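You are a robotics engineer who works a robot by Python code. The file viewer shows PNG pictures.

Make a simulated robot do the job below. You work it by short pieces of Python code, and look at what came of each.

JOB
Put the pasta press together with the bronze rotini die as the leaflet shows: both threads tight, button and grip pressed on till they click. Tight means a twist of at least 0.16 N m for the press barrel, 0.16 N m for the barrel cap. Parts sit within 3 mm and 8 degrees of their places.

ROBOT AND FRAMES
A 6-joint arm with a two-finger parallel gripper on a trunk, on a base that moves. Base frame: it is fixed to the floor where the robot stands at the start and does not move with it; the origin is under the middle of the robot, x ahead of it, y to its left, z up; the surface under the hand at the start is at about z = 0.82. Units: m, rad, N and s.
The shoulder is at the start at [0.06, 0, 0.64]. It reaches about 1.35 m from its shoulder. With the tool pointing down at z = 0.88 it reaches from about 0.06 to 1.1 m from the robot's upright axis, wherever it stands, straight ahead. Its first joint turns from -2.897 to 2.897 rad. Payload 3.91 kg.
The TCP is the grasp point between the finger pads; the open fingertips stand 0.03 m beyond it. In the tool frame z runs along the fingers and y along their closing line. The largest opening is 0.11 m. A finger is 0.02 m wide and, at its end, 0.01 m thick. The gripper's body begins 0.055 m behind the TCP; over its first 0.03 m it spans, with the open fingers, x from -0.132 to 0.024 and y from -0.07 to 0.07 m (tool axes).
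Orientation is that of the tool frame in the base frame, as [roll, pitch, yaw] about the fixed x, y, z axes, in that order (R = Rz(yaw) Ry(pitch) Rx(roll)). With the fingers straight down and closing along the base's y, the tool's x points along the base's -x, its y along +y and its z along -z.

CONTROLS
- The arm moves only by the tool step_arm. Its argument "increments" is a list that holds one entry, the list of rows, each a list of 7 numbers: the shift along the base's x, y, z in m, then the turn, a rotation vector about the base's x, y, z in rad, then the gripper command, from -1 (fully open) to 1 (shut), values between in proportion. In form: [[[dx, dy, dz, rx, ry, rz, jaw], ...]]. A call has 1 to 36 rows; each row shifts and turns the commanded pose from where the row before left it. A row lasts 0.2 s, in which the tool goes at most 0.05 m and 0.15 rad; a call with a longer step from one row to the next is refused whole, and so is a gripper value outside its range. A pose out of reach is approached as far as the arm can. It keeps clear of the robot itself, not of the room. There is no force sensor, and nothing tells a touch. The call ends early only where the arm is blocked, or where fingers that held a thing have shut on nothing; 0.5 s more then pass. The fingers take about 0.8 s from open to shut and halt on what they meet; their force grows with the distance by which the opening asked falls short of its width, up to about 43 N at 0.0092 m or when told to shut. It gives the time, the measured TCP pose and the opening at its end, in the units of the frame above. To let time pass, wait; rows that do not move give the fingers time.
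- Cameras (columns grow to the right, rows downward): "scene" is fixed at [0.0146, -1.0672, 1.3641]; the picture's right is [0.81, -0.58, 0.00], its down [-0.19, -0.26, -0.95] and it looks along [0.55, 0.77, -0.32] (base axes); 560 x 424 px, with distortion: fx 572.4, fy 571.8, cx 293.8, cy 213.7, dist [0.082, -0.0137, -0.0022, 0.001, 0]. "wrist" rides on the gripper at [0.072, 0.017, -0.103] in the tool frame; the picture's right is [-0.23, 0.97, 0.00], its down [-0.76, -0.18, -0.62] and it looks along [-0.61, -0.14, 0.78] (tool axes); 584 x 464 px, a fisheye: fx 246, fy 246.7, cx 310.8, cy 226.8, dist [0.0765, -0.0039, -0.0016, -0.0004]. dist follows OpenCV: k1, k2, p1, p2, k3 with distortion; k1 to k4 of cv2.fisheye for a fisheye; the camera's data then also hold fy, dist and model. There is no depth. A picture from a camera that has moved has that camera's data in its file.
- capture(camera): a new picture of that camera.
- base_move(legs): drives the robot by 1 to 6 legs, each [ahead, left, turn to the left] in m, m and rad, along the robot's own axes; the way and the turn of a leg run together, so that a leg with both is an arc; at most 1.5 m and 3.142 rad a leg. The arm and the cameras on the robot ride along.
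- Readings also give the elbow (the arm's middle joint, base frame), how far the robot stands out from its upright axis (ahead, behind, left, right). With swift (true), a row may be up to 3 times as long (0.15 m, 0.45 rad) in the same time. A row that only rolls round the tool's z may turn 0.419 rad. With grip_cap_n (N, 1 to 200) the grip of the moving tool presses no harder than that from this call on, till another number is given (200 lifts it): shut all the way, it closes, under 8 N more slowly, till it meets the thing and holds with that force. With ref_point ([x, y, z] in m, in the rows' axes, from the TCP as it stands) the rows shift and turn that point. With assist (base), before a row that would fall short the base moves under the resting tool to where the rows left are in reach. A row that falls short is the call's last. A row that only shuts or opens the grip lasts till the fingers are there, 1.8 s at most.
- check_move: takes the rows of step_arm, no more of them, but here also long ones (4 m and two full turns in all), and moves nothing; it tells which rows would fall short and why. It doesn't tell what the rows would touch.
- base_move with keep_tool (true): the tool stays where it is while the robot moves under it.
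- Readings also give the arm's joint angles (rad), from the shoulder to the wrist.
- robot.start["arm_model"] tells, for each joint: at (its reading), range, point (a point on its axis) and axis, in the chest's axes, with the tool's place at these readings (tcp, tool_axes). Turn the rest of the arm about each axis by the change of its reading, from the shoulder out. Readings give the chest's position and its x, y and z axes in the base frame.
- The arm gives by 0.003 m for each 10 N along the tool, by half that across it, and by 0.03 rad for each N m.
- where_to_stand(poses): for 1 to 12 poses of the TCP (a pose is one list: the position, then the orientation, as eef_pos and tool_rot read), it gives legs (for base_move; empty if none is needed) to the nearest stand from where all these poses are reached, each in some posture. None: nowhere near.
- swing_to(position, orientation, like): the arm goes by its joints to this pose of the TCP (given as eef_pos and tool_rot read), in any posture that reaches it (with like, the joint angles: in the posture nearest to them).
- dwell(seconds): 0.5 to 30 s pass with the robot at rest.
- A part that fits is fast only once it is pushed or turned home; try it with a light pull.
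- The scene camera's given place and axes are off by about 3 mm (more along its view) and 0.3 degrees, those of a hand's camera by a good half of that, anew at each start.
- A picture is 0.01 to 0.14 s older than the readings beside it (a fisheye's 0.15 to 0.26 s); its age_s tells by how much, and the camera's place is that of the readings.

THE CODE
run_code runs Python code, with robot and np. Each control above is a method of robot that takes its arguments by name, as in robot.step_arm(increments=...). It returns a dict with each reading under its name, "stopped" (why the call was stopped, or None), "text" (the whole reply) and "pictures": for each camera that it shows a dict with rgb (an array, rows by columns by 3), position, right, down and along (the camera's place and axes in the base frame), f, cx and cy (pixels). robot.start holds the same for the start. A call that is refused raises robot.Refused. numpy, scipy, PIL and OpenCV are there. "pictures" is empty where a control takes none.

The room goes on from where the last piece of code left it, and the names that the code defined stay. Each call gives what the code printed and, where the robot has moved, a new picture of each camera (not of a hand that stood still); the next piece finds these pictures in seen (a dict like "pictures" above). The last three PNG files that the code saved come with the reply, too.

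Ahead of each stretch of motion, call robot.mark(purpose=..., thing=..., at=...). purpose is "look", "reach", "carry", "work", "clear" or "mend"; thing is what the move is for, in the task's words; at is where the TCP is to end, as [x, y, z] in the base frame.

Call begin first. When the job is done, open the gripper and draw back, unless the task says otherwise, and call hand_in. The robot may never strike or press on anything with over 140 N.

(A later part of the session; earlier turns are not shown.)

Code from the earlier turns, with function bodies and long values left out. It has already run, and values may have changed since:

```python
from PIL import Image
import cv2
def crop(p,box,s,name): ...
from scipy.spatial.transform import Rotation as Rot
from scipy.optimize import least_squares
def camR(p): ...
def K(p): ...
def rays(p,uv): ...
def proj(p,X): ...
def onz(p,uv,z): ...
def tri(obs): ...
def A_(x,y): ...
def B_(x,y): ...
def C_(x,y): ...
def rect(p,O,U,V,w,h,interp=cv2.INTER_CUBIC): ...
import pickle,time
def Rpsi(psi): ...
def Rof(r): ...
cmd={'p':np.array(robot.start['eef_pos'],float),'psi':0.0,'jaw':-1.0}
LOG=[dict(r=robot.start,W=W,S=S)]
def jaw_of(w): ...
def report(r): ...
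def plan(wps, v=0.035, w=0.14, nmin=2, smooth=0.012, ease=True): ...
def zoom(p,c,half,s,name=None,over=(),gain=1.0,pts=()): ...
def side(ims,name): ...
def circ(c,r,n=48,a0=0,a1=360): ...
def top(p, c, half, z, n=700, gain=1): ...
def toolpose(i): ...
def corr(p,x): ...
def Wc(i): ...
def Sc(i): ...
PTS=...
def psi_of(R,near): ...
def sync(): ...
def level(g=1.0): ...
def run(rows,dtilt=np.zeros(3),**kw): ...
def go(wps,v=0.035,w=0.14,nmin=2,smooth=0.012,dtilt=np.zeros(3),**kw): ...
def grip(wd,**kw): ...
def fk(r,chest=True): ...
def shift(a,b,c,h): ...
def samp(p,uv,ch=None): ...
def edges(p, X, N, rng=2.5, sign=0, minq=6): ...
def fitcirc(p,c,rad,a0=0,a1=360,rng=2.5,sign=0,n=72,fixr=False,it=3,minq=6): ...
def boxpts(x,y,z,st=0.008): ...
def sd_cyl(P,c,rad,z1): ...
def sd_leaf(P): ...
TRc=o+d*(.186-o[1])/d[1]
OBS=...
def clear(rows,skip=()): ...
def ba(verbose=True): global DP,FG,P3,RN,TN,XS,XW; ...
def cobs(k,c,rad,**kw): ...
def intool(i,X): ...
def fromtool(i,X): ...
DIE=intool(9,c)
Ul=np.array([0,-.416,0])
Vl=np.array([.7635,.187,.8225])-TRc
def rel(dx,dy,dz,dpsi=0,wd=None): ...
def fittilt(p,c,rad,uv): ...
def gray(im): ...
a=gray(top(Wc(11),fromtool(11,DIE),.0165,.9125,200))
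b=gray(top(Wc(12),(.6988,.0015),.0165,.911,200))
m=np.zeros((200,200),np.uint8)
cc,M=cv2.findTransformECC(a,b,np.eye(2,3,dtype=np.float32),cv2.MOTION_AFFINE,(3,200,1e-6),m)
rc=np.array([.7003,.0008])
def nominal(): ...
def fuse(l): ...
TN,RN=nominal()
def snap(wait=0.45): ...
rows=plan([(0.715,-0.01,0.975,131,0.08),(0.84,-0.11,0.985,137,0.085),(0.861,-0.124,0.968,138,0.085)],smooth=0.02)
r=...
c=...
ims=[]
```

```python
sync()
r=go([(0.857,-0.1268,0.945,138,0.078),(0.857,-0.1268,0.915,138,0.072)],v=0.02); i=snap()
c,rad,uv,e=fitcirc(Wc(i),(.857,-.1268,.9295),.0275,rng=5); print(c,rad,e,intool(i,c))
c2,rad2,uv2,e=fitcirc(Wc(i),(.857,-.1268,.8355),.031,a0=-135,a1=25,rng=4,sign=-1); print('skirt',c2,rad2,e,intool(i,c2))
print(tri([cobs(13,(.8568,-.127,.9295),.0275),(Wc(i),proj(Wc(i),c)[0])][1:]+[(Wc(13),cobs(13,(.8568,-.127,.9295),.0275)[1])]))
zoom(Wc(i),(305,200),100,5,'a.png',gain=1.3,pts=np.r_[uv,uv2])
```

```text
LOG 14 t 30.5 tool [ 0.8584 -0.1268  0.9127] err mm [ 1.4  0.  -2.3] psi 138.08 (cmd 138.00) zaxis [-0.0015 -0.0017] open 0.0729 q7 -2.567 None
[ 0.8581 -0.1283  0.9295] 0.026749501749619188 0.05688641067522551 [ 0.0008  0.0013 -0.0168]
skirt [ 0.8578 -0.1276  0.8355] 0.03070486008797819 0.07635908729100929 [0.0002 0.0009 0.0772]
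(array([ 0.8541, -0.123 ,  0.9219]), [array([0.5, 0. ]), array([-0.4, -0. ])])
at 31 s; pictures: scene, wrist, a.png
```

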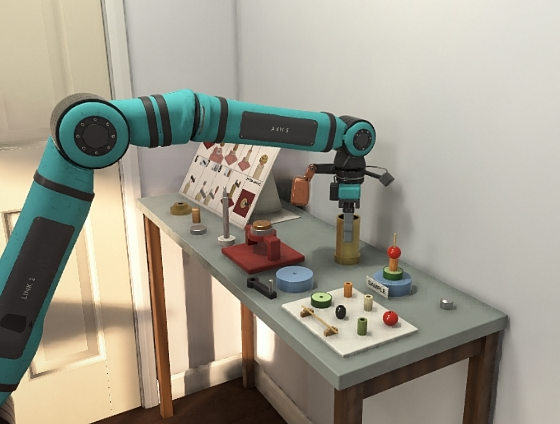

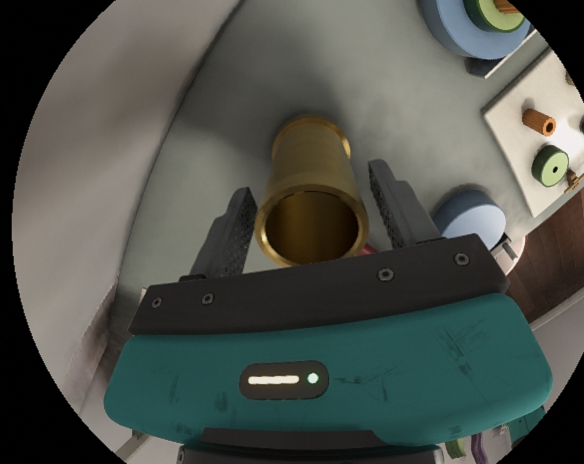

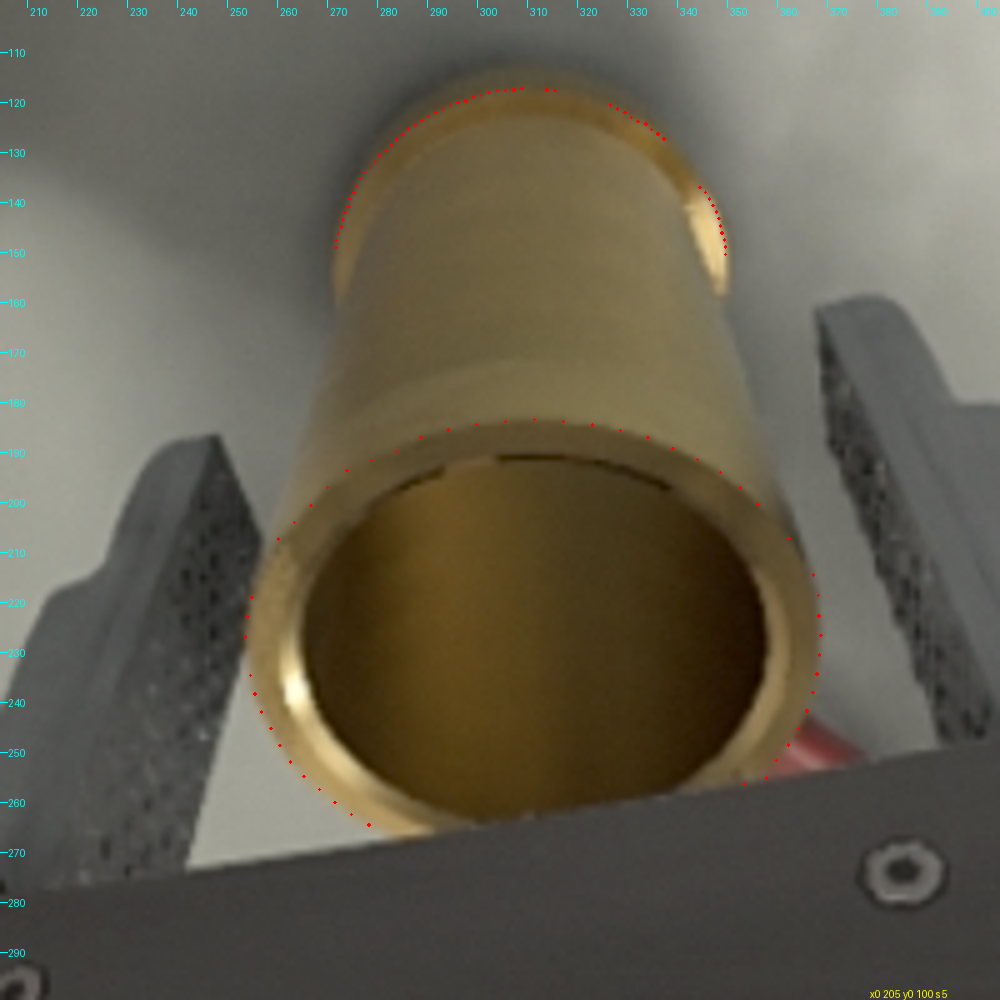

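```python
sync()
r=run([[-.0007,-.0007,0,0,0,0,jaw_of(.064)],[0,0,0,0,0,0,1]]); i=snap(0.2)
c,rad,uv,e=fitcirc(Wc(i),fromtool(i,(0.0005,0,-.0168)),.0268,rng=5); print(rad,e,intool(i,c))
c2,rad2,uv2,e=fitcirc(Wc(i),fromtool(i,(0,0,.0772)),.0307,a0=-135,a1=25,rng=4,sign=-1); print('skirt',rad2,e,intool(i,c2))
assert 0.048<r['opening']<0.058
rows=plan([(0.855,-0.125,0.96,139),(0.81,-0.088,1.035,148),(0.715,-0.012,1.035,162),(0.7003,0.0002,1.013,165)],v=0.028,smooth=0.02)
if clear(rows,skip=['barrel'])>0.005:
    robot.mark(purpose='carry',thing='press barrel',at=[0.700,0.0,0.985])
    r=run(rows); i=snap(); del OBS['barrel']
    print(shift(Wc(i-1),Wc(i),(310,215),30))
    side([zoom(Wc(i),(310,135),55,8,gain=1.3,over=[circ((.7003,.0002,.899),.0265)]),zoom(Sc(i),(262,215),25,12,gain=1.3)],'a.png')
```

```text
LOG 15 t 31.6 tool [ 0.8583 -0.1274  0.9132] err mm [0.6 0.1 0.4] psi 138.07 (cmd 138.08) zaxis [-0.0029 -0.0003] open 0.0543 q7 -2.567 None
0.027110649493668548 0.07302821204264488 [-0.0003  0.0004 -0.0168]
skirt 0.03101934445728893 0.0835521948903753 [-0.0006 -0.0001  0.0772]
12 rows; clearances {'wall': (0.029, 'cam', 0)}
LOG 16 t 34.6 tool [0.7008 0.0011 1.0135] err mm [0.5 0.9 0.5] psi 165.04 (cmd 165.00) zaxis [0.0008 0.0019] open 0.0545 q7 -2.878 None
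(array([6.4464, 1.1662], dtype=float32), 0.761)
at 35 s; pictures: scene, wrist, a.png
```

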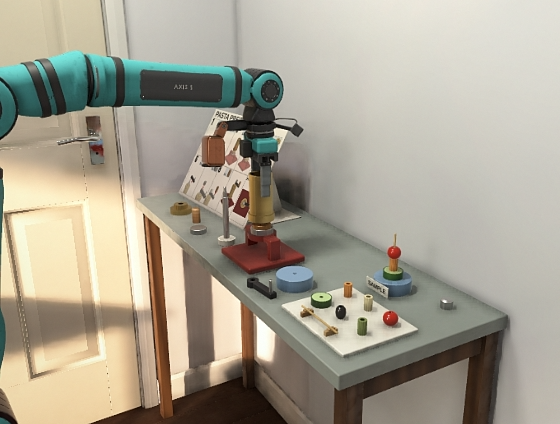

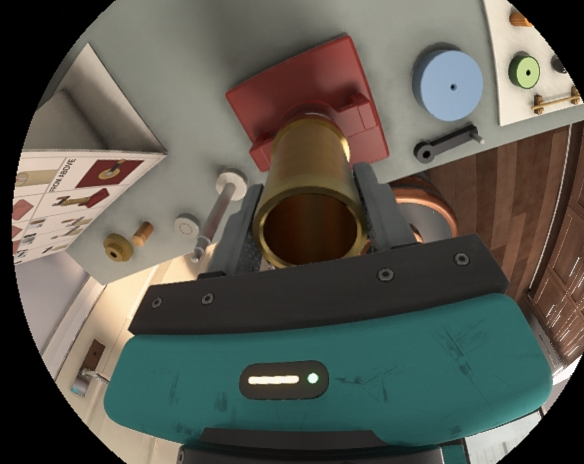

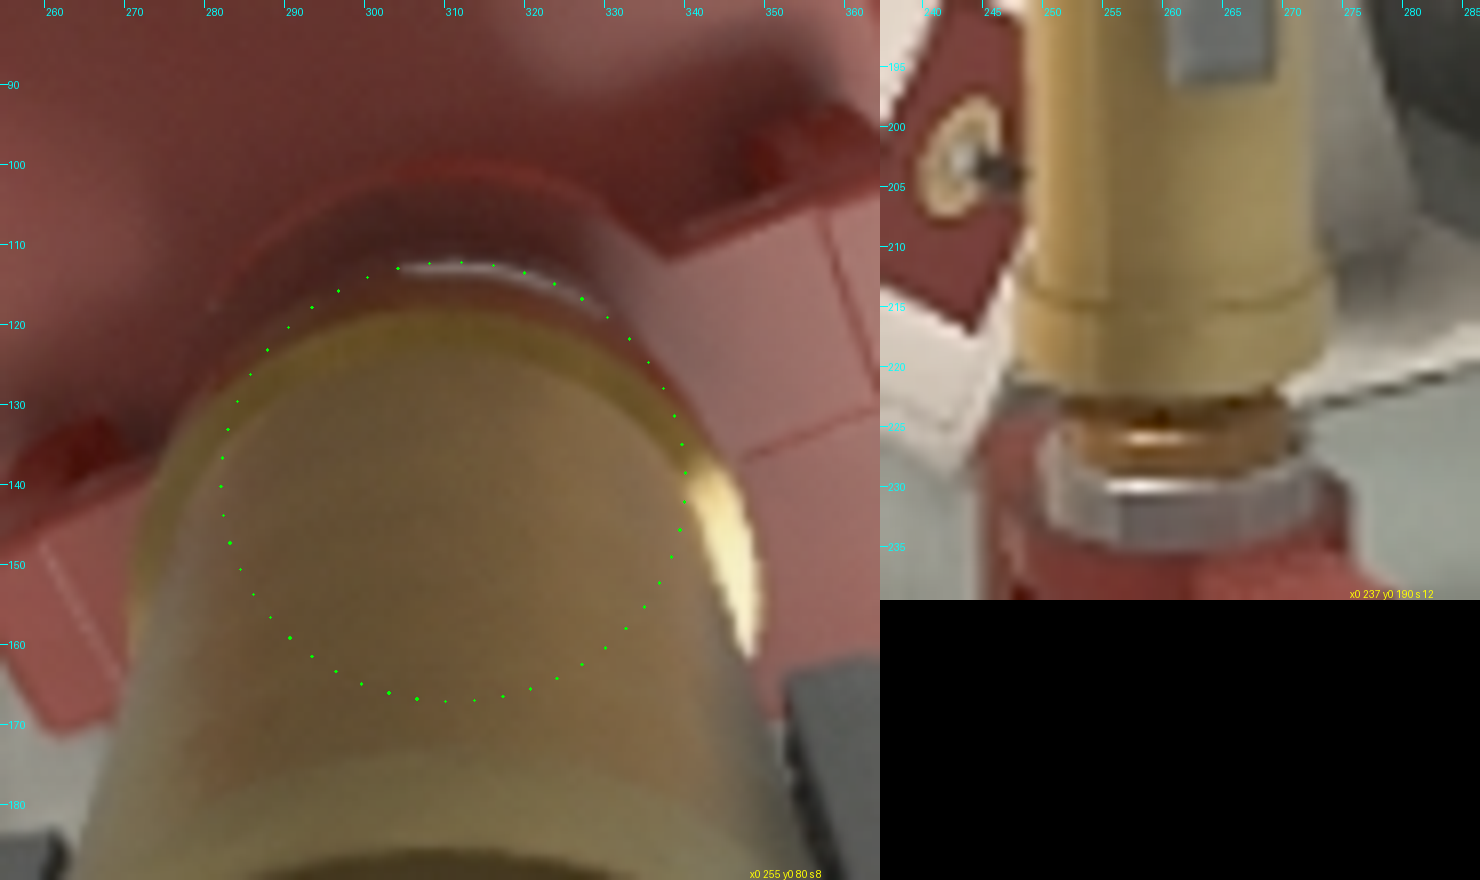

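```python
from scipy.ndimage import gaussian_filter1d
BASE=np.array([.7003,.0002,np.radians(-4.3)]); HB=.075
def fitbase(i,x0=None,free=False,show=None,rng=5):
    p=Wc(i); x=np.r_[BASE if x0 is None else x0,HB]
    for it in range(3):
        UV=[];Z=[];KK=[]
        for k in range(4):
            a=x[2]+k*np.pi/2; n=np.array([np.cos(a),np.sin(a),0]); tt=np.array([-n[1],n[0],0]); c=np.array([x[0],x[1],0])
            z=.8215 if (p['position']-c)@n>x[3] else .8305
            X=c+n*x[3]+np.linspace(-.066,.066,40)[:,None]*tt+[0,0,z]
            u=proj(p,X); g=np.gradient(u,axis=0); g/=np.linalg.norm(g,axis=1)[:,None]; m=np.c_[-g[:,1],g[:,0]]; m*=np.sign((m*(proj(p,X+1e-3*n)-u)).sum(1))[:,None]
            R_=rng if it==0 else 2
            s=np.arange(-R_-3,R_+3.01,.1); I=samp(p,u[:,None]+m[:,None]*s[None,:,None])+1
            red=(I[...,0]-I[...,1])/(I[...,0]+I[...,1])
            G=gaussian_filter1d(I[...,1],5,axis=1,order=1,mode='nearest')[:,30:-30]; j=G.argmax(1)+30; ar=np.arange(len(u))
            ok=(red[ar,j-28]>.17)&(abs(red[ar,j+28])<.08)&(abs(I[ar,j-28,1]-I[ar,j-28,2])<14)&(j>31)&(j<len(s)-32)&(u[:,1]>4)&(I[ar,j+28,1]>25)
            # keep away from the fingers and the gripper body
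            ok&=u[:,1]<(288-0.17*(u[:,0]-150)-8)
            UV.append((u+m*s[j][:,None])[ok]); Z+=[z]*ok.sum(); KK+=[k]*ok.sum()
        UV=np.concatenate(UV); Z=np.array(Z); KK=np.array(KK); Q=onz(p,UV,Z)
        def res(y):
            a=y[2]+KK*np.pi/2; return np.r_[((Q[:,0]-y[0])*np.cos(a)+(Q[:,1]-y[1])*np.sin(a)-y[3])*1e3,(y[3]-HB)*(1 if free else 1e4)]
        o=least_squares(res,x,loss='soft_l1',f_scale=.2,x_scale=[1e-3,1e-3,1e-2,1e-3]); x=o.x
    if show: zoom(p,proj(p,(x[0],x[1],.83))[0],100,4,show,pts=UV)
    print('base',i,x[:2],'yaw %.2f half %.4f'%(np.degrees(x[2]),x[3]),np.bincount(KK,minlength=4),'e %.2f'%np.median(abs(o.fun)))
    return x
for k in (0,1,5,10,11,12): fitbase(k,free=True)
x=fitbase(16,free=True,show='a.png')
i=16
c,rad,uv,e=fitcirc(Wc(i),fromtool(i,(0.0,0,-.0168)),.027,rng=3); print(rad,e,intool(i,c),c)
c2,rad2,uv2,e=fitcirc(Wc(i),fromtool(i,(0,0,.0772)),.031,a0=-110,a1=55,rng=2.5); print('skirt',rad2,e,intool(i,c2),c2)
for k in (1,5): print(fitcirc(Wc(k),(.7003,.0008,.899),.0265,sign=-1)[:2])
print(fitcirc(Wc(10),(.7003,.0008,.899),.0265,a0=-150,a1=10,sign=-1)[:2])
zoom(Wc(16),(165,225),70,8,'b.png')
Image.fromarray(rect(Wc(16),TRc-Ul-0.12*Vl,Ul,Vl*1.12,1248,1000)).save('c.png')
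```

```text
base 0 [0.7022 0.0013] yaw -4.60 half 0.0753 [13 27 40 40] e 0.16
base 1 [ 0.6998 -0.0006] yaw -4.63 half 0.0759 [40 10 29 30] e 0.14
base 5 [ 0.6984 -0.002 ] yaw -4.52 half 0.0756 [21 40 40 15] e 0.14
base 10 [0.6995 0.0018] yaw -4.51 half 0.0753 [40 14 31 40] e 0.18
base 11 [0.699  0.0007] yaw -4.42 half 0.0757 [39 19 28 40] e 0.18
base 12 [0.698  0.0028] yaw -4.57 half 0.0767 [40 23 32 40] e 0.13
base 16 [0.6982 0.0009] yaw -4.54 half 0.0754 [37 18  8 40] e 0.11
0.027102382846851417 0.07480670576361786 [-0.0003  0.0003 -0.0168] [0.7004 0.0009 1.0303]
skirt 0.03092215184306724 0.07349735033765695 [-0.0004  0.0001  0.0772] [0.7005 0.0013 0.9363]
(array([ 0.7   , -0.0005,  0.899 ]), np.float64(0.02634489890746401))
(array([ 0.7002, -0.0002,  0.899 ]), np.float64(0.026683420245959863))
(array([0.7002, 0.0008, 0.899 ]), np.float64(0.026830079682670052))
at 35 s; pictures: a.png, b.png, c.png
```

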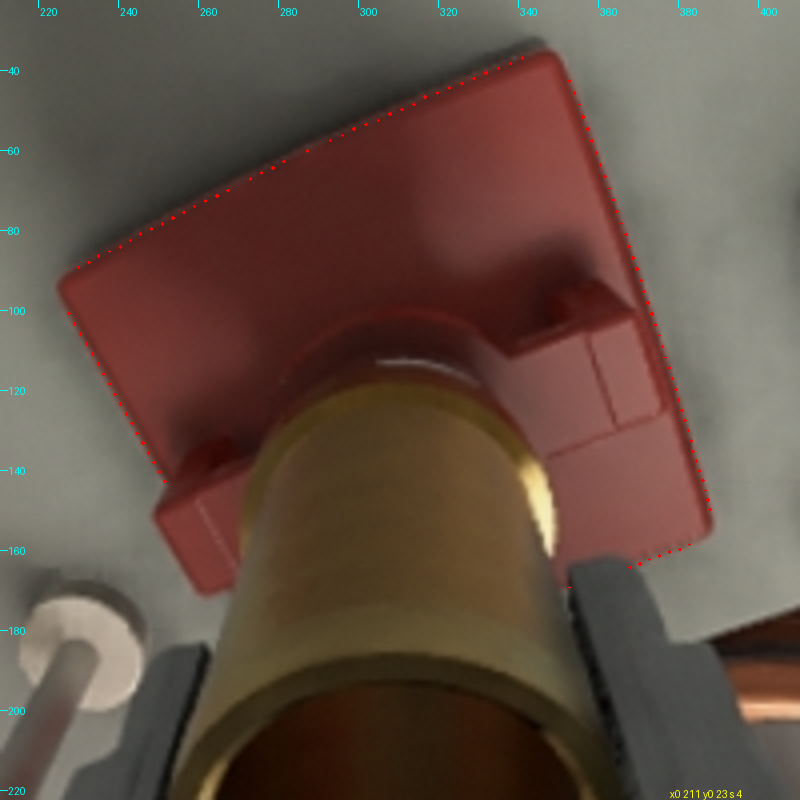

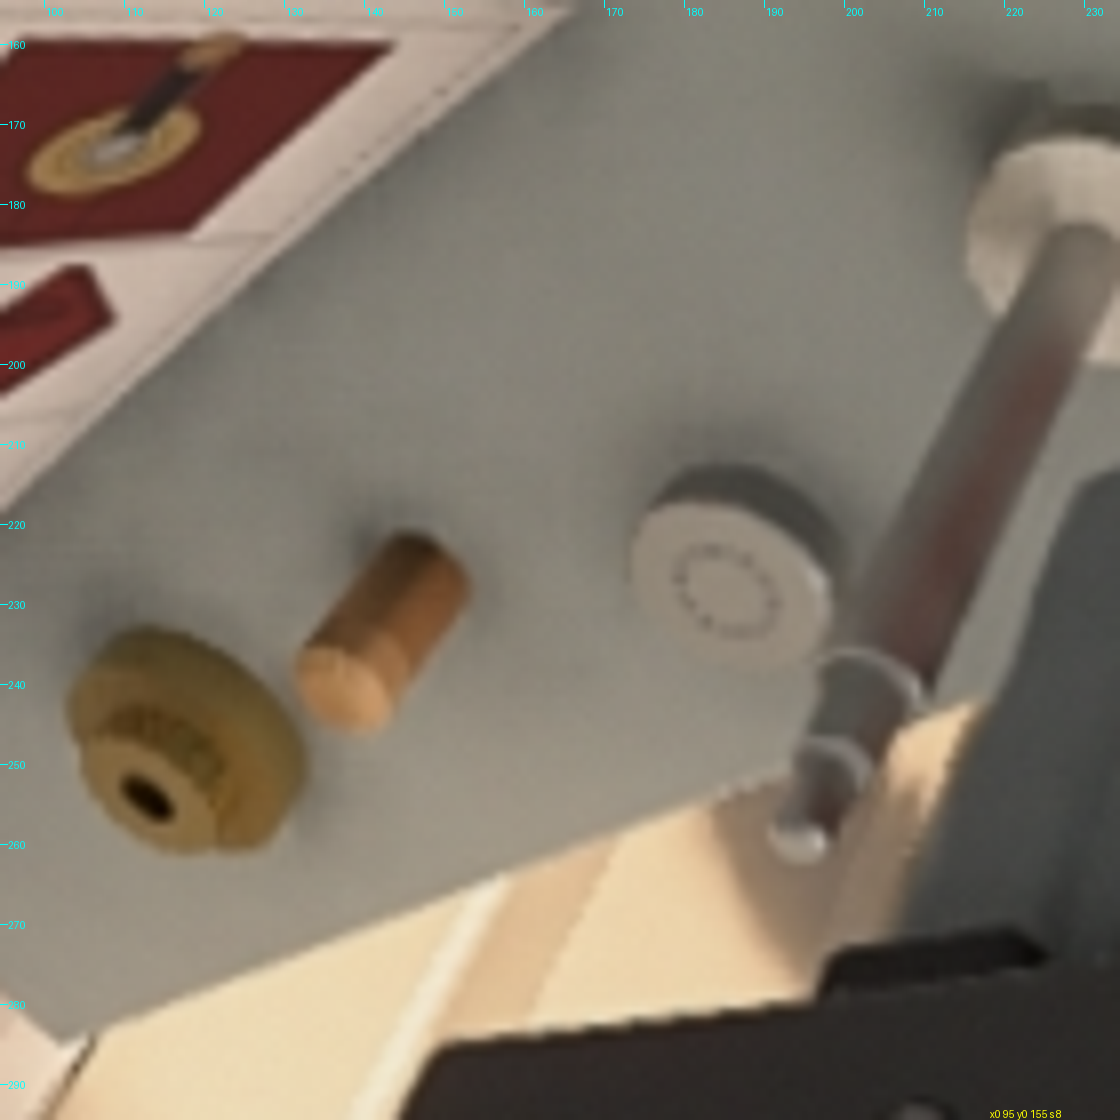

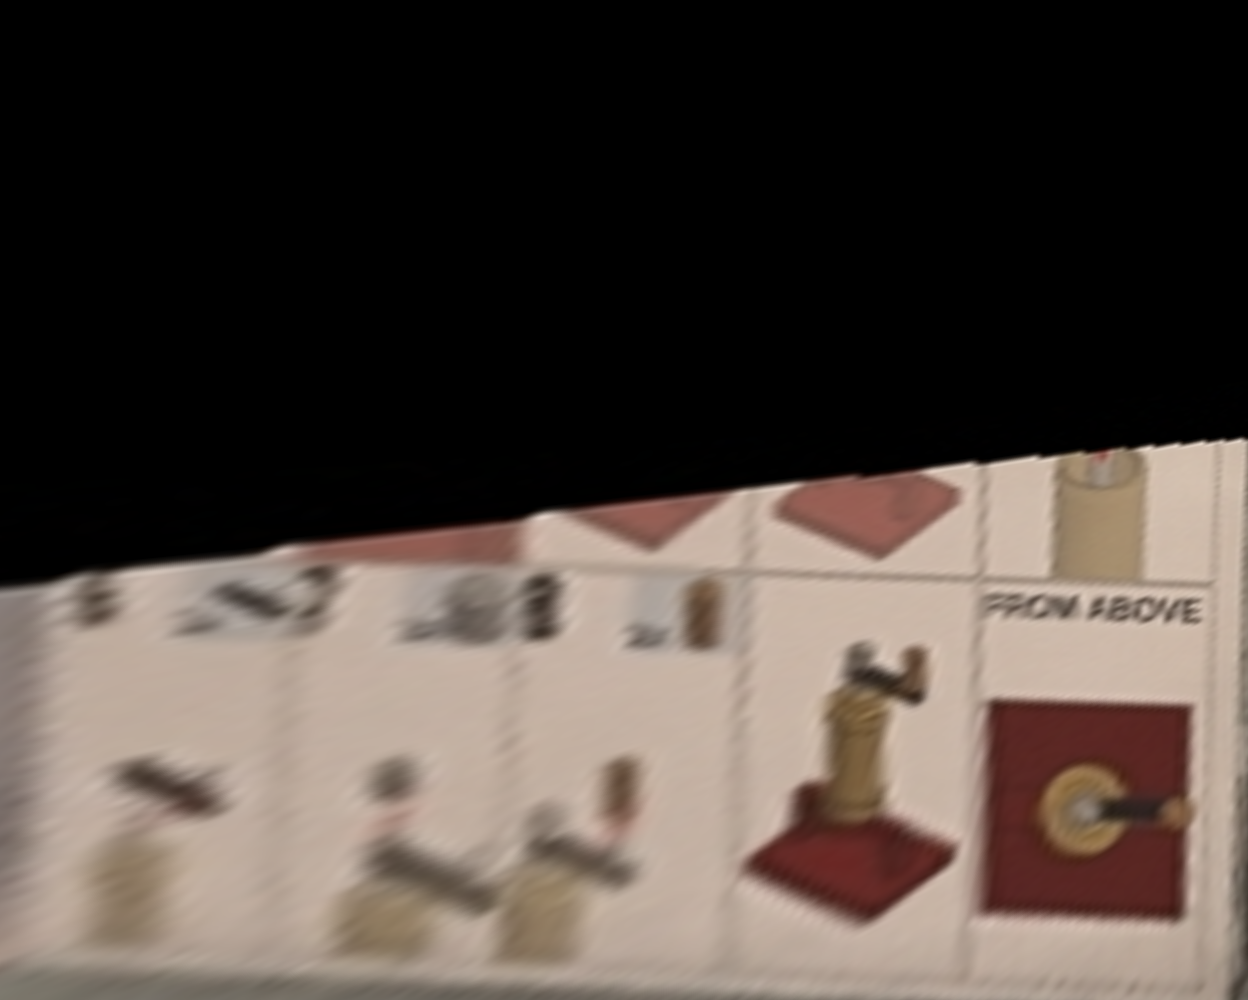

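```python
BASE[2]=np.radians(-4.54)
PTS['rodtop']+=[(16,(194.3,259.7))]; PTS['steel']+=[(16,(185.2,228.2))]
PTS['cap']=[(16,(112.8,254)),('s',A_(124,681))]; PTS['grip']=[(16,(137.3,240.8)),(0,C_(1200,288)),('s',A_(215,710))]
sync()
r=go([rel(-.0003,-.001,-.008),rel(-.0003,-.001,-.028)],v=0.005,smooth=.003); i=snap()
fitbase(i)
c2,rad2,uv2,e=fitcirc(Wc(i),fromtool(i,(0,0,.0772)),.031,a0=-110,a1=55,rng=2.5); print('skirt',rad2,e,intool(i,c2),c2)
side([zoom(Wc(i),(310,135),55,8,gain=1.3),zoom(Sc(i),(262,222),25,12,gain=1.3)],'a.png')
```

```text
LOG 17 t 36.5 tool [ 0.7012 -0.      0.9901] err mm [ 0.6 -0.1  4.6] psi 165.04 (cmd 165.04) zaxis [-0.0017  0.0022] open 0.0545 q7 -2.88 None
base 17 [0.6989 0.0012] yaw -4.48 half 0.0754 [38 18  5 40] e 0.10
skirt 0.03097229040872109 0.07863602052679552 [-0.0004  0.      0.0772] [0.7007 0.0002 0.9129]
at 37 s; pictures: scene, wrist, a.png
```

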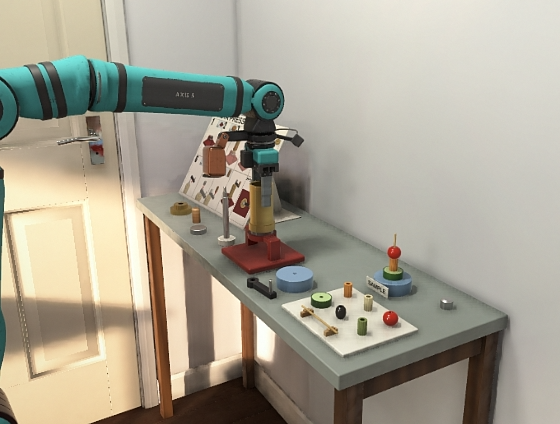

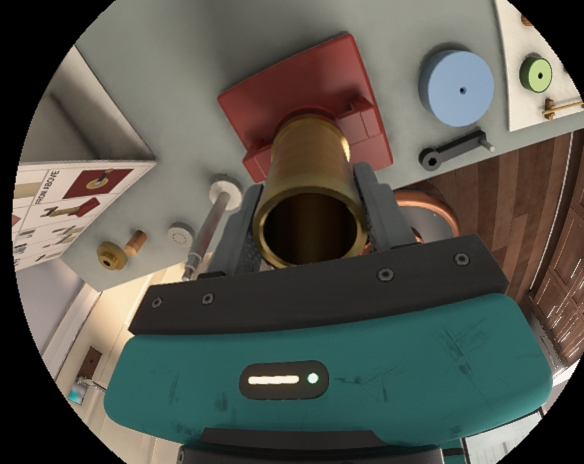

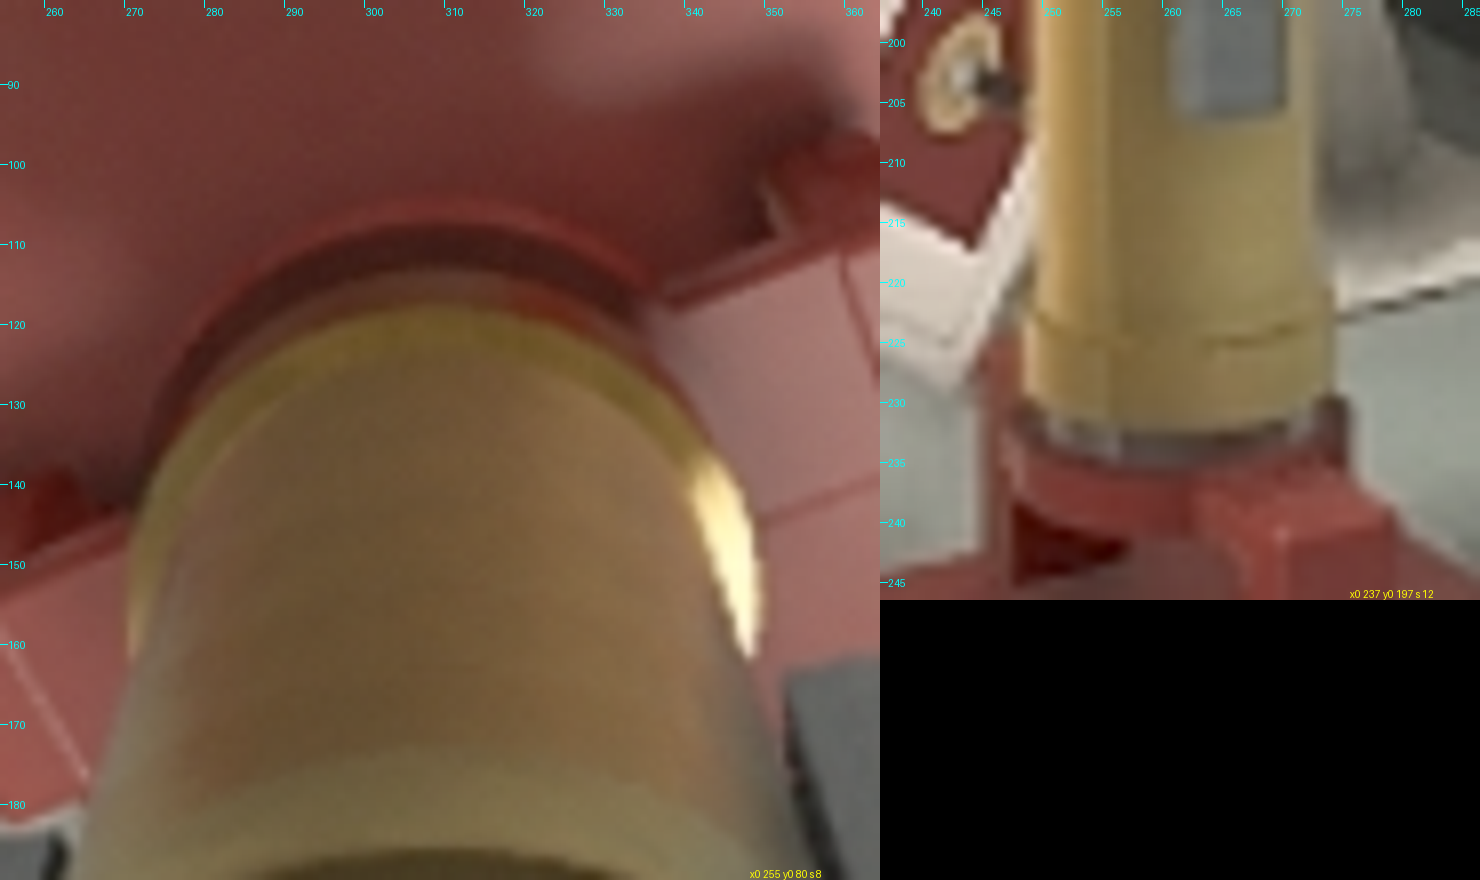

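```python
robot.mark(purpose='work',thing='press barrel',at=[0.700,0.0,0.982])
rows=plan([rel(0,0,-.0005,-120)],w=0.145); clear(rows)
r=run(rows); i=snap(0.3); fitbase(i)
print(shift(Sc(17),Sc(i),(261,222),9))
side([zoom(Wc(i),(310,135),55,8,gain=1.3),zoom(Sc(i),(262,222),25,12,gain=1.3)],'a.png')
```

```text
16 rows; clearances {}
LOG 18 t 40.2 tool [0.6992 0.     0.9898] err mm [-1.3 -0.1  4.8] psi 45.05 (cmd 45.04) zaxis [0.0016 0.0008] open 0.0545 q7 -0.787 None
base 18 [0.7008 0.0009] yaw -5.04 half 0.0754 [18 17 40 40] e 0.11
(array([-0.038 ,  0.3813], dtype=float32), 0.922)
at 40 s; pictures: scene, wrist, a.png
```

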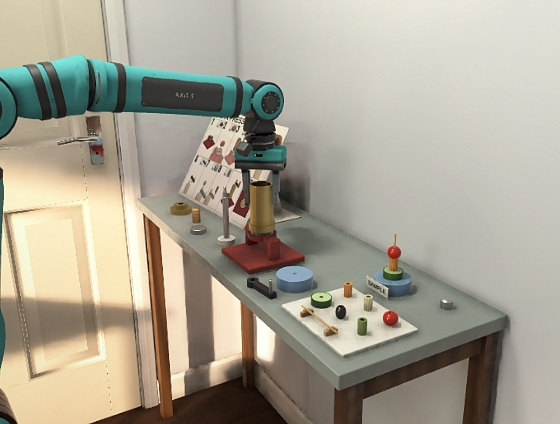

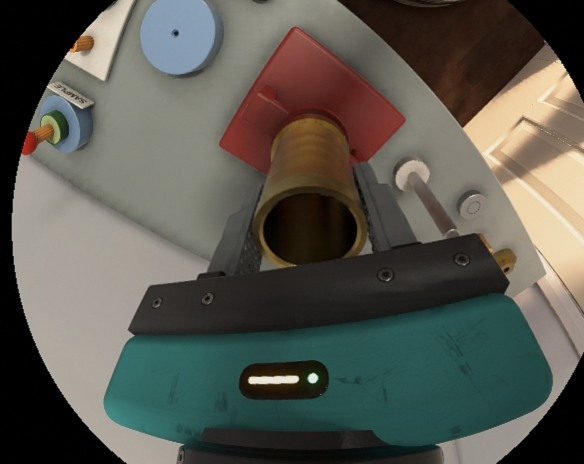

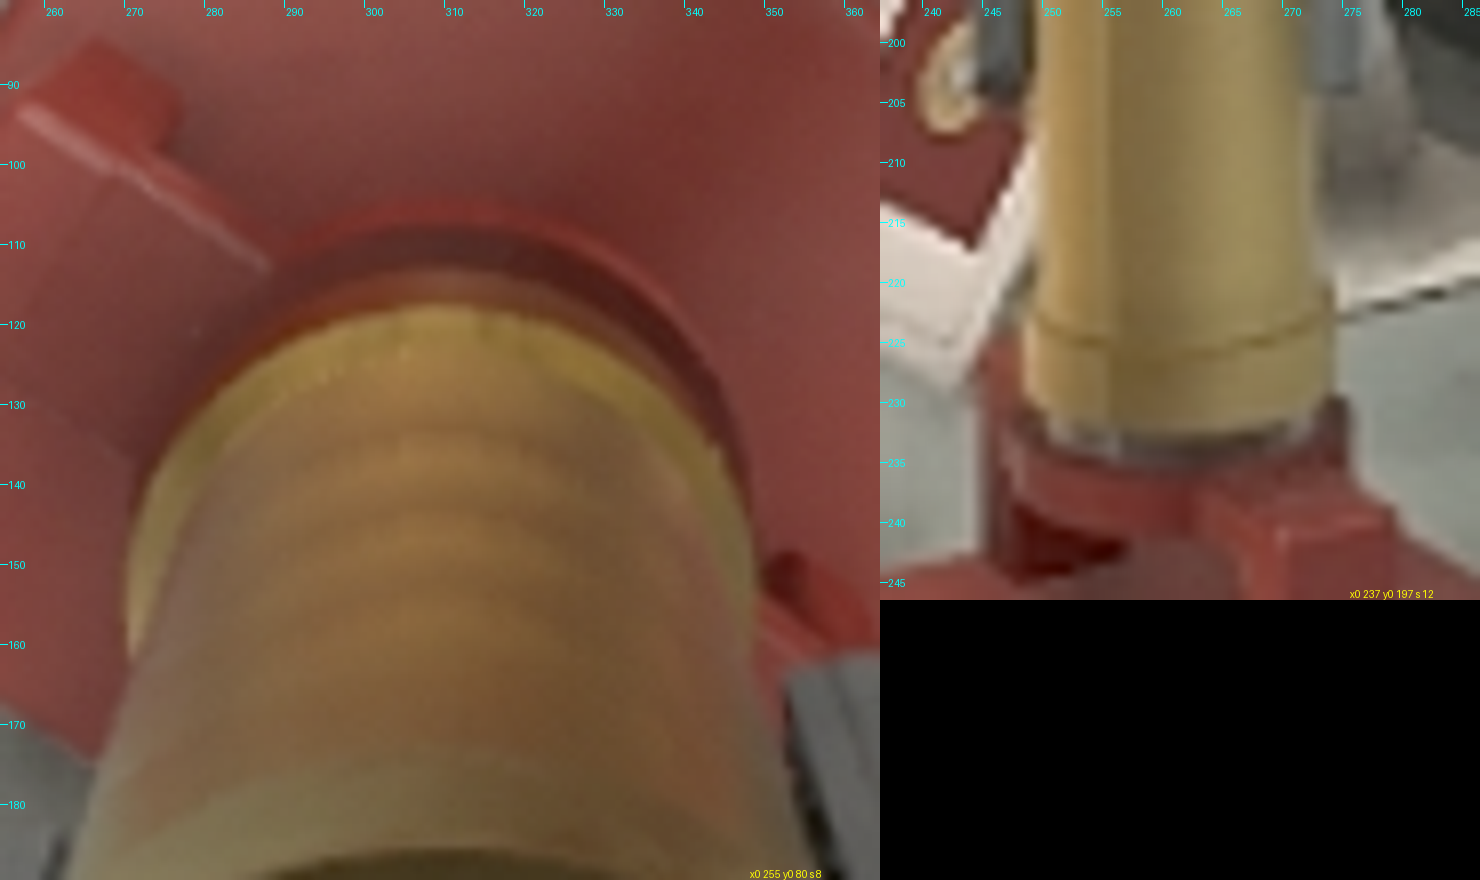

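```python
def vedge(i,u0,u1,v0,v1,sign,ch=1):
    g=LOG[i]['S']['rgb'][:,u0:u1+1,ch].astype(float).mean(1)
    from scipy.interpolate import CubicSpline
    vv=np.arange(v0,v1,.02); d=sign*CubicSpline(np.arange(len(g)),gaussian_filter1d(g,.6))(vv,1); return round(float(vv[d.argmax()]),2)
def twist(i): 
    t,R=toolpose(i); return np.degrees(psi_of(R,LOG[i]['cmd']['psi'])-LOG[i]['cmd']['psi'])
print([vedge(k,257,265,229,238,-1) for k in (17,18)])
BASE=fitbase(18)[:3]
for step in (90,45,30,25,20):
    r=run(plan([rel(0,0,-.003*step/360,-step)],w=0.145)); i=snap(0.25)
    b=fitbase(i,rng=9); db=np.degrees(b[2]-BASE[2]); BASE=b[:3]
    print('  skirt v',vedge(i,257,265,229,238,-1),'dbase %.2f twist %.2f'%(db,twist(i)),'scene',shift(Sc(i-1),Sc(i),(250,268),8)[0])
    if r['stopped'] or abs(db)>1.2 or twist(i)>0.5 or abs(shift(Sc(i-1),Sc(i),(250,268),8)[0][0])>1: break
side([zoom(Wc(i),(310,135),55,8,gain=1.3),zoom(Sc(i),(262,240),45,8,gain=1.3)],'a.png')
```

```text
[232.42, 232.64]
base 18 [0.7008 0.0009] yaw -5.04 half 0.0754 [18 17 40 40] e 0.11
LOG 19 t 43.1 tool [0.6995 0.0016 0.9895] err mm [-1.   1.5  5.3] psi -44.87 (cmd -44.96) zaxis [ 0.0017 -0.0019] open 0.0545 q7 0.785 None
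base 19 [ 0.7003 -0.0002] yaw -5.78 half 0.0755 [15 40 40 17] e 0.20
  skirt v 232.74 dbase -0.74 twist 0.10 scene [0.0076 0.0101]
LOG 20 t 45.0 tool [0.6994 0.0012 0.9896] err mm [-1.1  1.1  5.7] psi -89.92 (cmd -89.96) zaxis [-0.0013 -0.0014] open 0.0545 q7 1.571 None
base 20 [ 0.6982 -0.0005] yaw -4.74 half 0.0755 [38 40 37  0] e 0.13
  skirt v 232.82 dbase 1.04 twist 0.05 scene [ 0.0713 -0.0197]
LOG 21 t 46.7 tool [0.7004 0.0011 0.9893] err mm [-0.1  1.   5.7] psi -119.89 (cmd -119.96) zaxis [ 0.0001 -0.0008] open 0.0545 q7 2.093 None
base 21 [ 0.6986 -0.0001] yaw -4.79 half 0.0755 [37 40 23 12] e 0.10
  skirt v 232.84 dbase -0.05 twist 0.07 scene [0.0011 0.0088]
LOG 22 t 48.0 tool [0.7006 0.0003 0.989 ] err mm [0.1 0.1 5.6] psi -144.87 (cmd -144.96) zaxis [-0.0023 -0.0003] open 0.0545 q7 2.529 None
base 22 [ 0.698  -0.0002] yaw -5.22 half 0.0754 [33 40 14 19] e 0.10
  skirt v 233.02 dbase -0.44 twist 0.10 scene [-0.0138 -0.0462]
LOG 23 t 49.2 tool [0.7009 0.     0.9888] err mm [ 0.3 -0.1  5.6] psi -164.94 (cmd -164.96) zaxis [-0.0017  0.0006] open 0.0545 q7 2.878 None
base 23 [0.6983 0.0003] yaw -5.54 half 0.0754 [32 31  3 19] e 0.10
  skirt v 233.08 dbase -0.31 twist 0.03 scene [ 0.3146 -0.0354]
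at 49 s; pictures: scene, wrist, a.png
```

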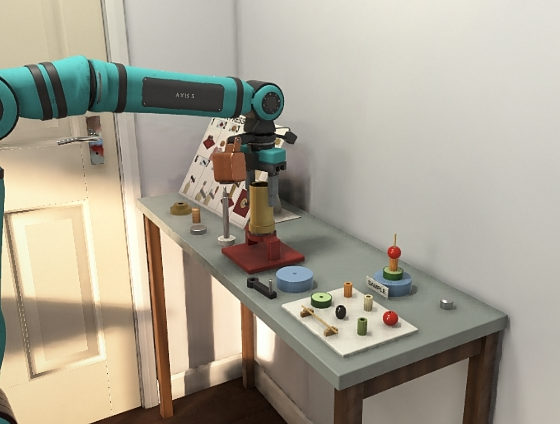

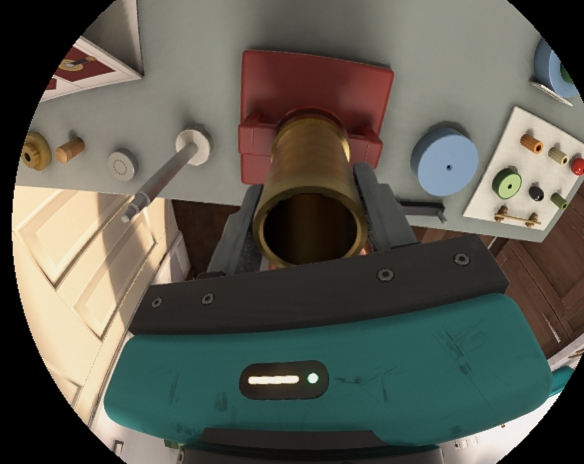

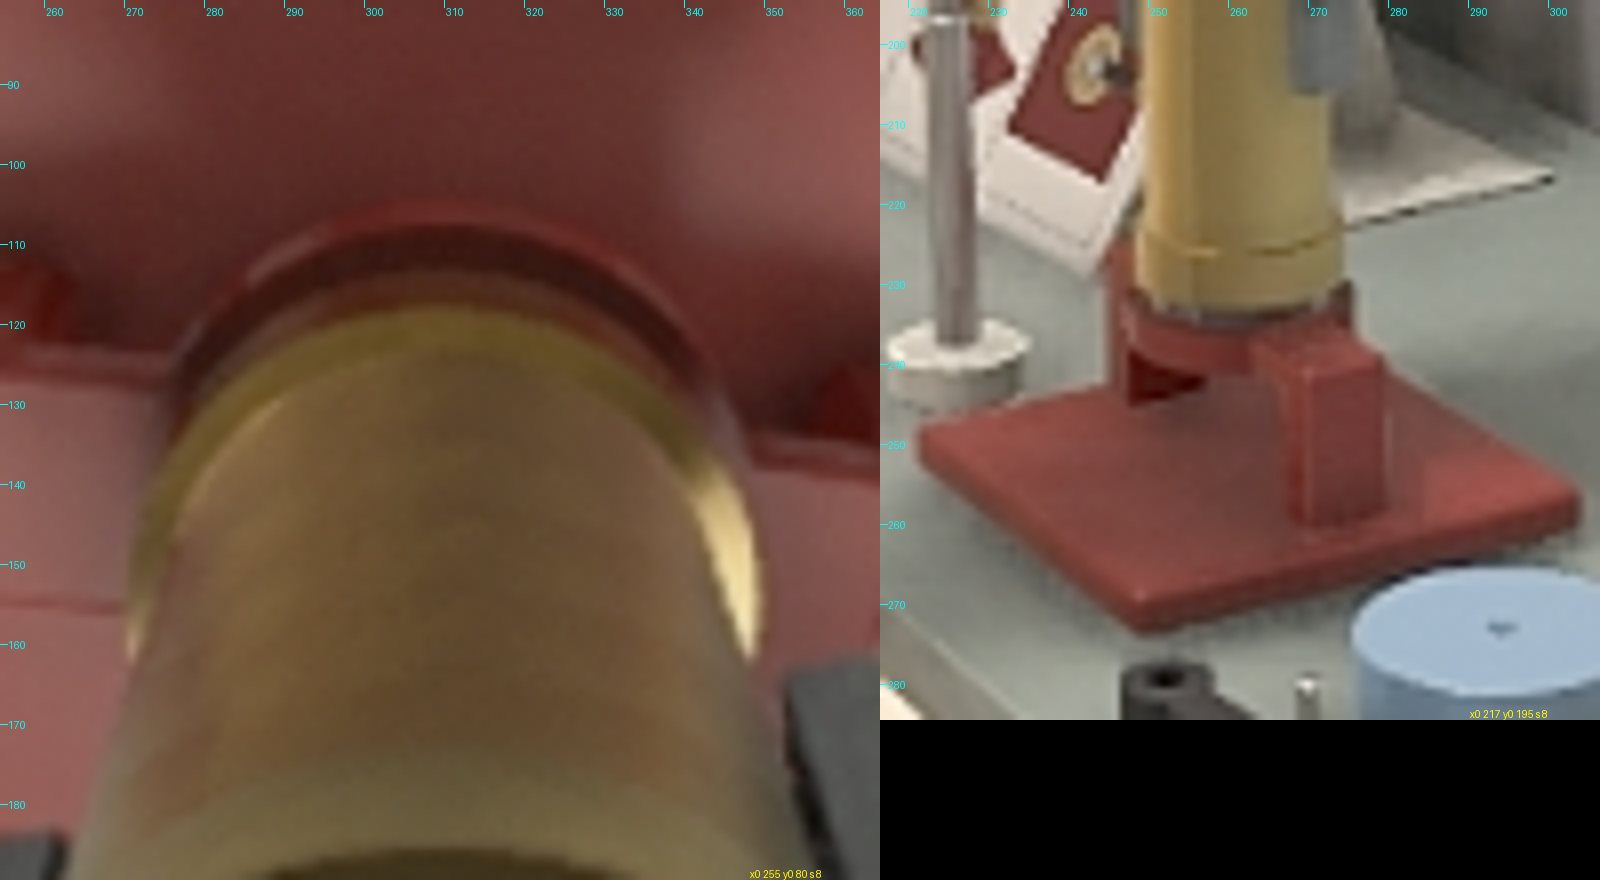

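```python
for c,h in [((250,268),7),((224,252),7),((300,258),7),((273,250),10)]: print(shift(Sc(17),Sc(23),c,h))
r=run([[0,0,.003,0,0,0,jaw_of(.05)],[0,0,.0022,0,0,0,jaw_of(.066)],[0,0,0,0,0,0,jaw_of(.074)]])
print(r['opening'])
assert r['opening']>.065
r=run(plan([rel(0,0,0,330)],w=0.38)); i=snap()
c,rad,uv,e=fitcirc(Wc(i),(.7003,0,1.0056),.027,rng=4); print(rad,e,intool(i,c),c)
c2,rad2,uv2,e=fitcirc(Wc(i),(.7003,0,.9116),.031,a0=-110,a1=55,rng=2.5); print('skirt',rad2,e,intool(i,c2),c2)
fitbase(i); print(vedge(i,257,265,229,238,-1))
```

```text
(array([0.3948, 0.11  ], dtype=float32), 0.808)
(array([-0.0132,  0.0954], dtype=float32), 0.995)
(array([ 0.0051, -0.0143], dtype=float32), 0.998)
(array([-0.1451,  0.144 ], dtype=float32), 0.893)
0.0742
LOG 24 t 54.2 tool [0.6996 0.0005 0.9881] err mm [-0.9  0.3 -0.3] psi 164.97 (cmd 165.04) zaxis [0.0014 0.001 ] open 0.0742 q7 -2.88 None
0.027323251585036148 0.08002045657820936 [ 0.0001  0.0002 -0.0175] [0.6997 0.0002 1.0056]
skirt 0.03129433922590686 0.07692671416726499 [-0.0003 -0.0001  0.0765] [0.6995 0.0007 0.9116]
base 24 [0.6977 0.0014] yaw -4.48 half 0.0756 [38 18  6 40] e 0.10
233.14
at 54 s; pictures: scene, wrist
```

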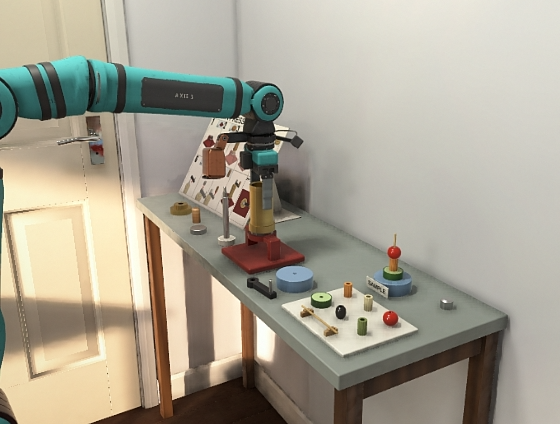

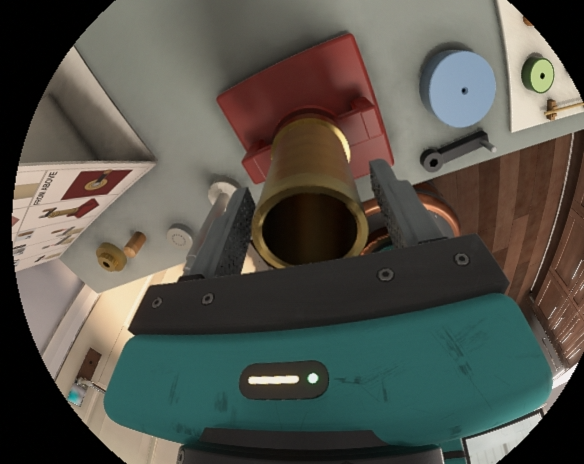

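```python
def yawerr(k):
    out=[]
    for n,rad,sg in [('blue',.04,-1),('_piston',.0217,-1),('steel',.0218,0)]:
        X=P3[n]; u=proj(Wc(k),X)[0]
        if not(30<u[0]<560 and 20<u[1]<250): continue
        try: c,rr,uv,e=fitcirc(Wc(k),X,rad,rng=4,sign=sg)
        except Exception: continue
        t=toolpose(k)[0]; a=np.arctan2(*(c-t)[1::-1])-np.arctan2(*(X-t)[1::-1]); out.append((n,round(np.degrees(a),2),round(rr,4),round(e,2)))
    return out
for k in range(16,25): print(k,[(a,float(b),float(c),float(d)) for a,b,c,d in yawerr(k)])
BASE=np.array([.6995,.0002,np.radians(-4.5)])
for k in range(18,24): fitbase(k,rng=4)
fitbase(19,show='a.png');fitbase(23,show='b.png')
```

```text
16 [('blue', -0.04, 0.0395, 0.13), ('_piston', 0.39, 0.0218, 0.28), ('steel', 0.09, 0.0215, 0.34)]
17 [('blue', 0.28, 0.0394, 0.13), ('_piston', 0.03, 0.0219, 0.15), ('steel', 0.03, 0.0212, 0.41)]
18 [('blue', -0.6, 0.0397, 0.11), ('_piston', -0.33, 0.0218, 0.14), ('steel', -0.29, 0.0217, 0.19)]
19 [('blue', -1.09, 0.0406, 0.17)]
20 []
21 [('blue', -0.42, 0.0375, 0.78), ('_piston', -0.09, 0.0216, 0.11)]
22 [('blue', -0.9, 0.0399, 0.19), ('_piston', -0.33, 0.0217, 0.13), ('steel', -0.58, 0.0217, 0.3)]
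23 [('blue', -0.87, 0.0398, 0.13), ('_piston', -0.68, 0.0219, 0.23), ('steel', -0.83, 0.0214, 0.25)]
24 [('blue', -0.22, 0.0397, 0.14), ('_piston', 0.58, 0.0221, 0.27), ('steel', 0.25, 0.0214, 0.16)]
base 18 [0.7008 0.0009] yaw -5.04 half 0.0754 [18 17 40 40] e 0.11
base 19 [ 0.7003 -0.0002] yaw -5.79 half 0.0755 [15 40 40 17] e 0.18
base 20 [ 0.6982 -0.0005] yaw -4.74 half 0.0755 [37 40 37  0] e 0.13
base 21 [ 0.6986 -0.0001] yaw -4.79 half 0.0755 [37 40 23 12] e 0.10
base 22 [ 0.698  -0.0002] yaw -5.23 half 0.0754 [31 40 14 19] e 0.10
base 23 [0.6983 0.0003] yaw -5.54 half 0.0754 [33 31  3 19] e 0.10
base 19 [ 0.7003 -0.0002] yaw -5.79 half 0.0754 [15 40 40 17] e 0.19
base 23 [0.6983 0.0003] yaw -5.55 half 0.0754 [32 31  3 19] e 0.11
at 54 s; pictures: a.png, b.png
```

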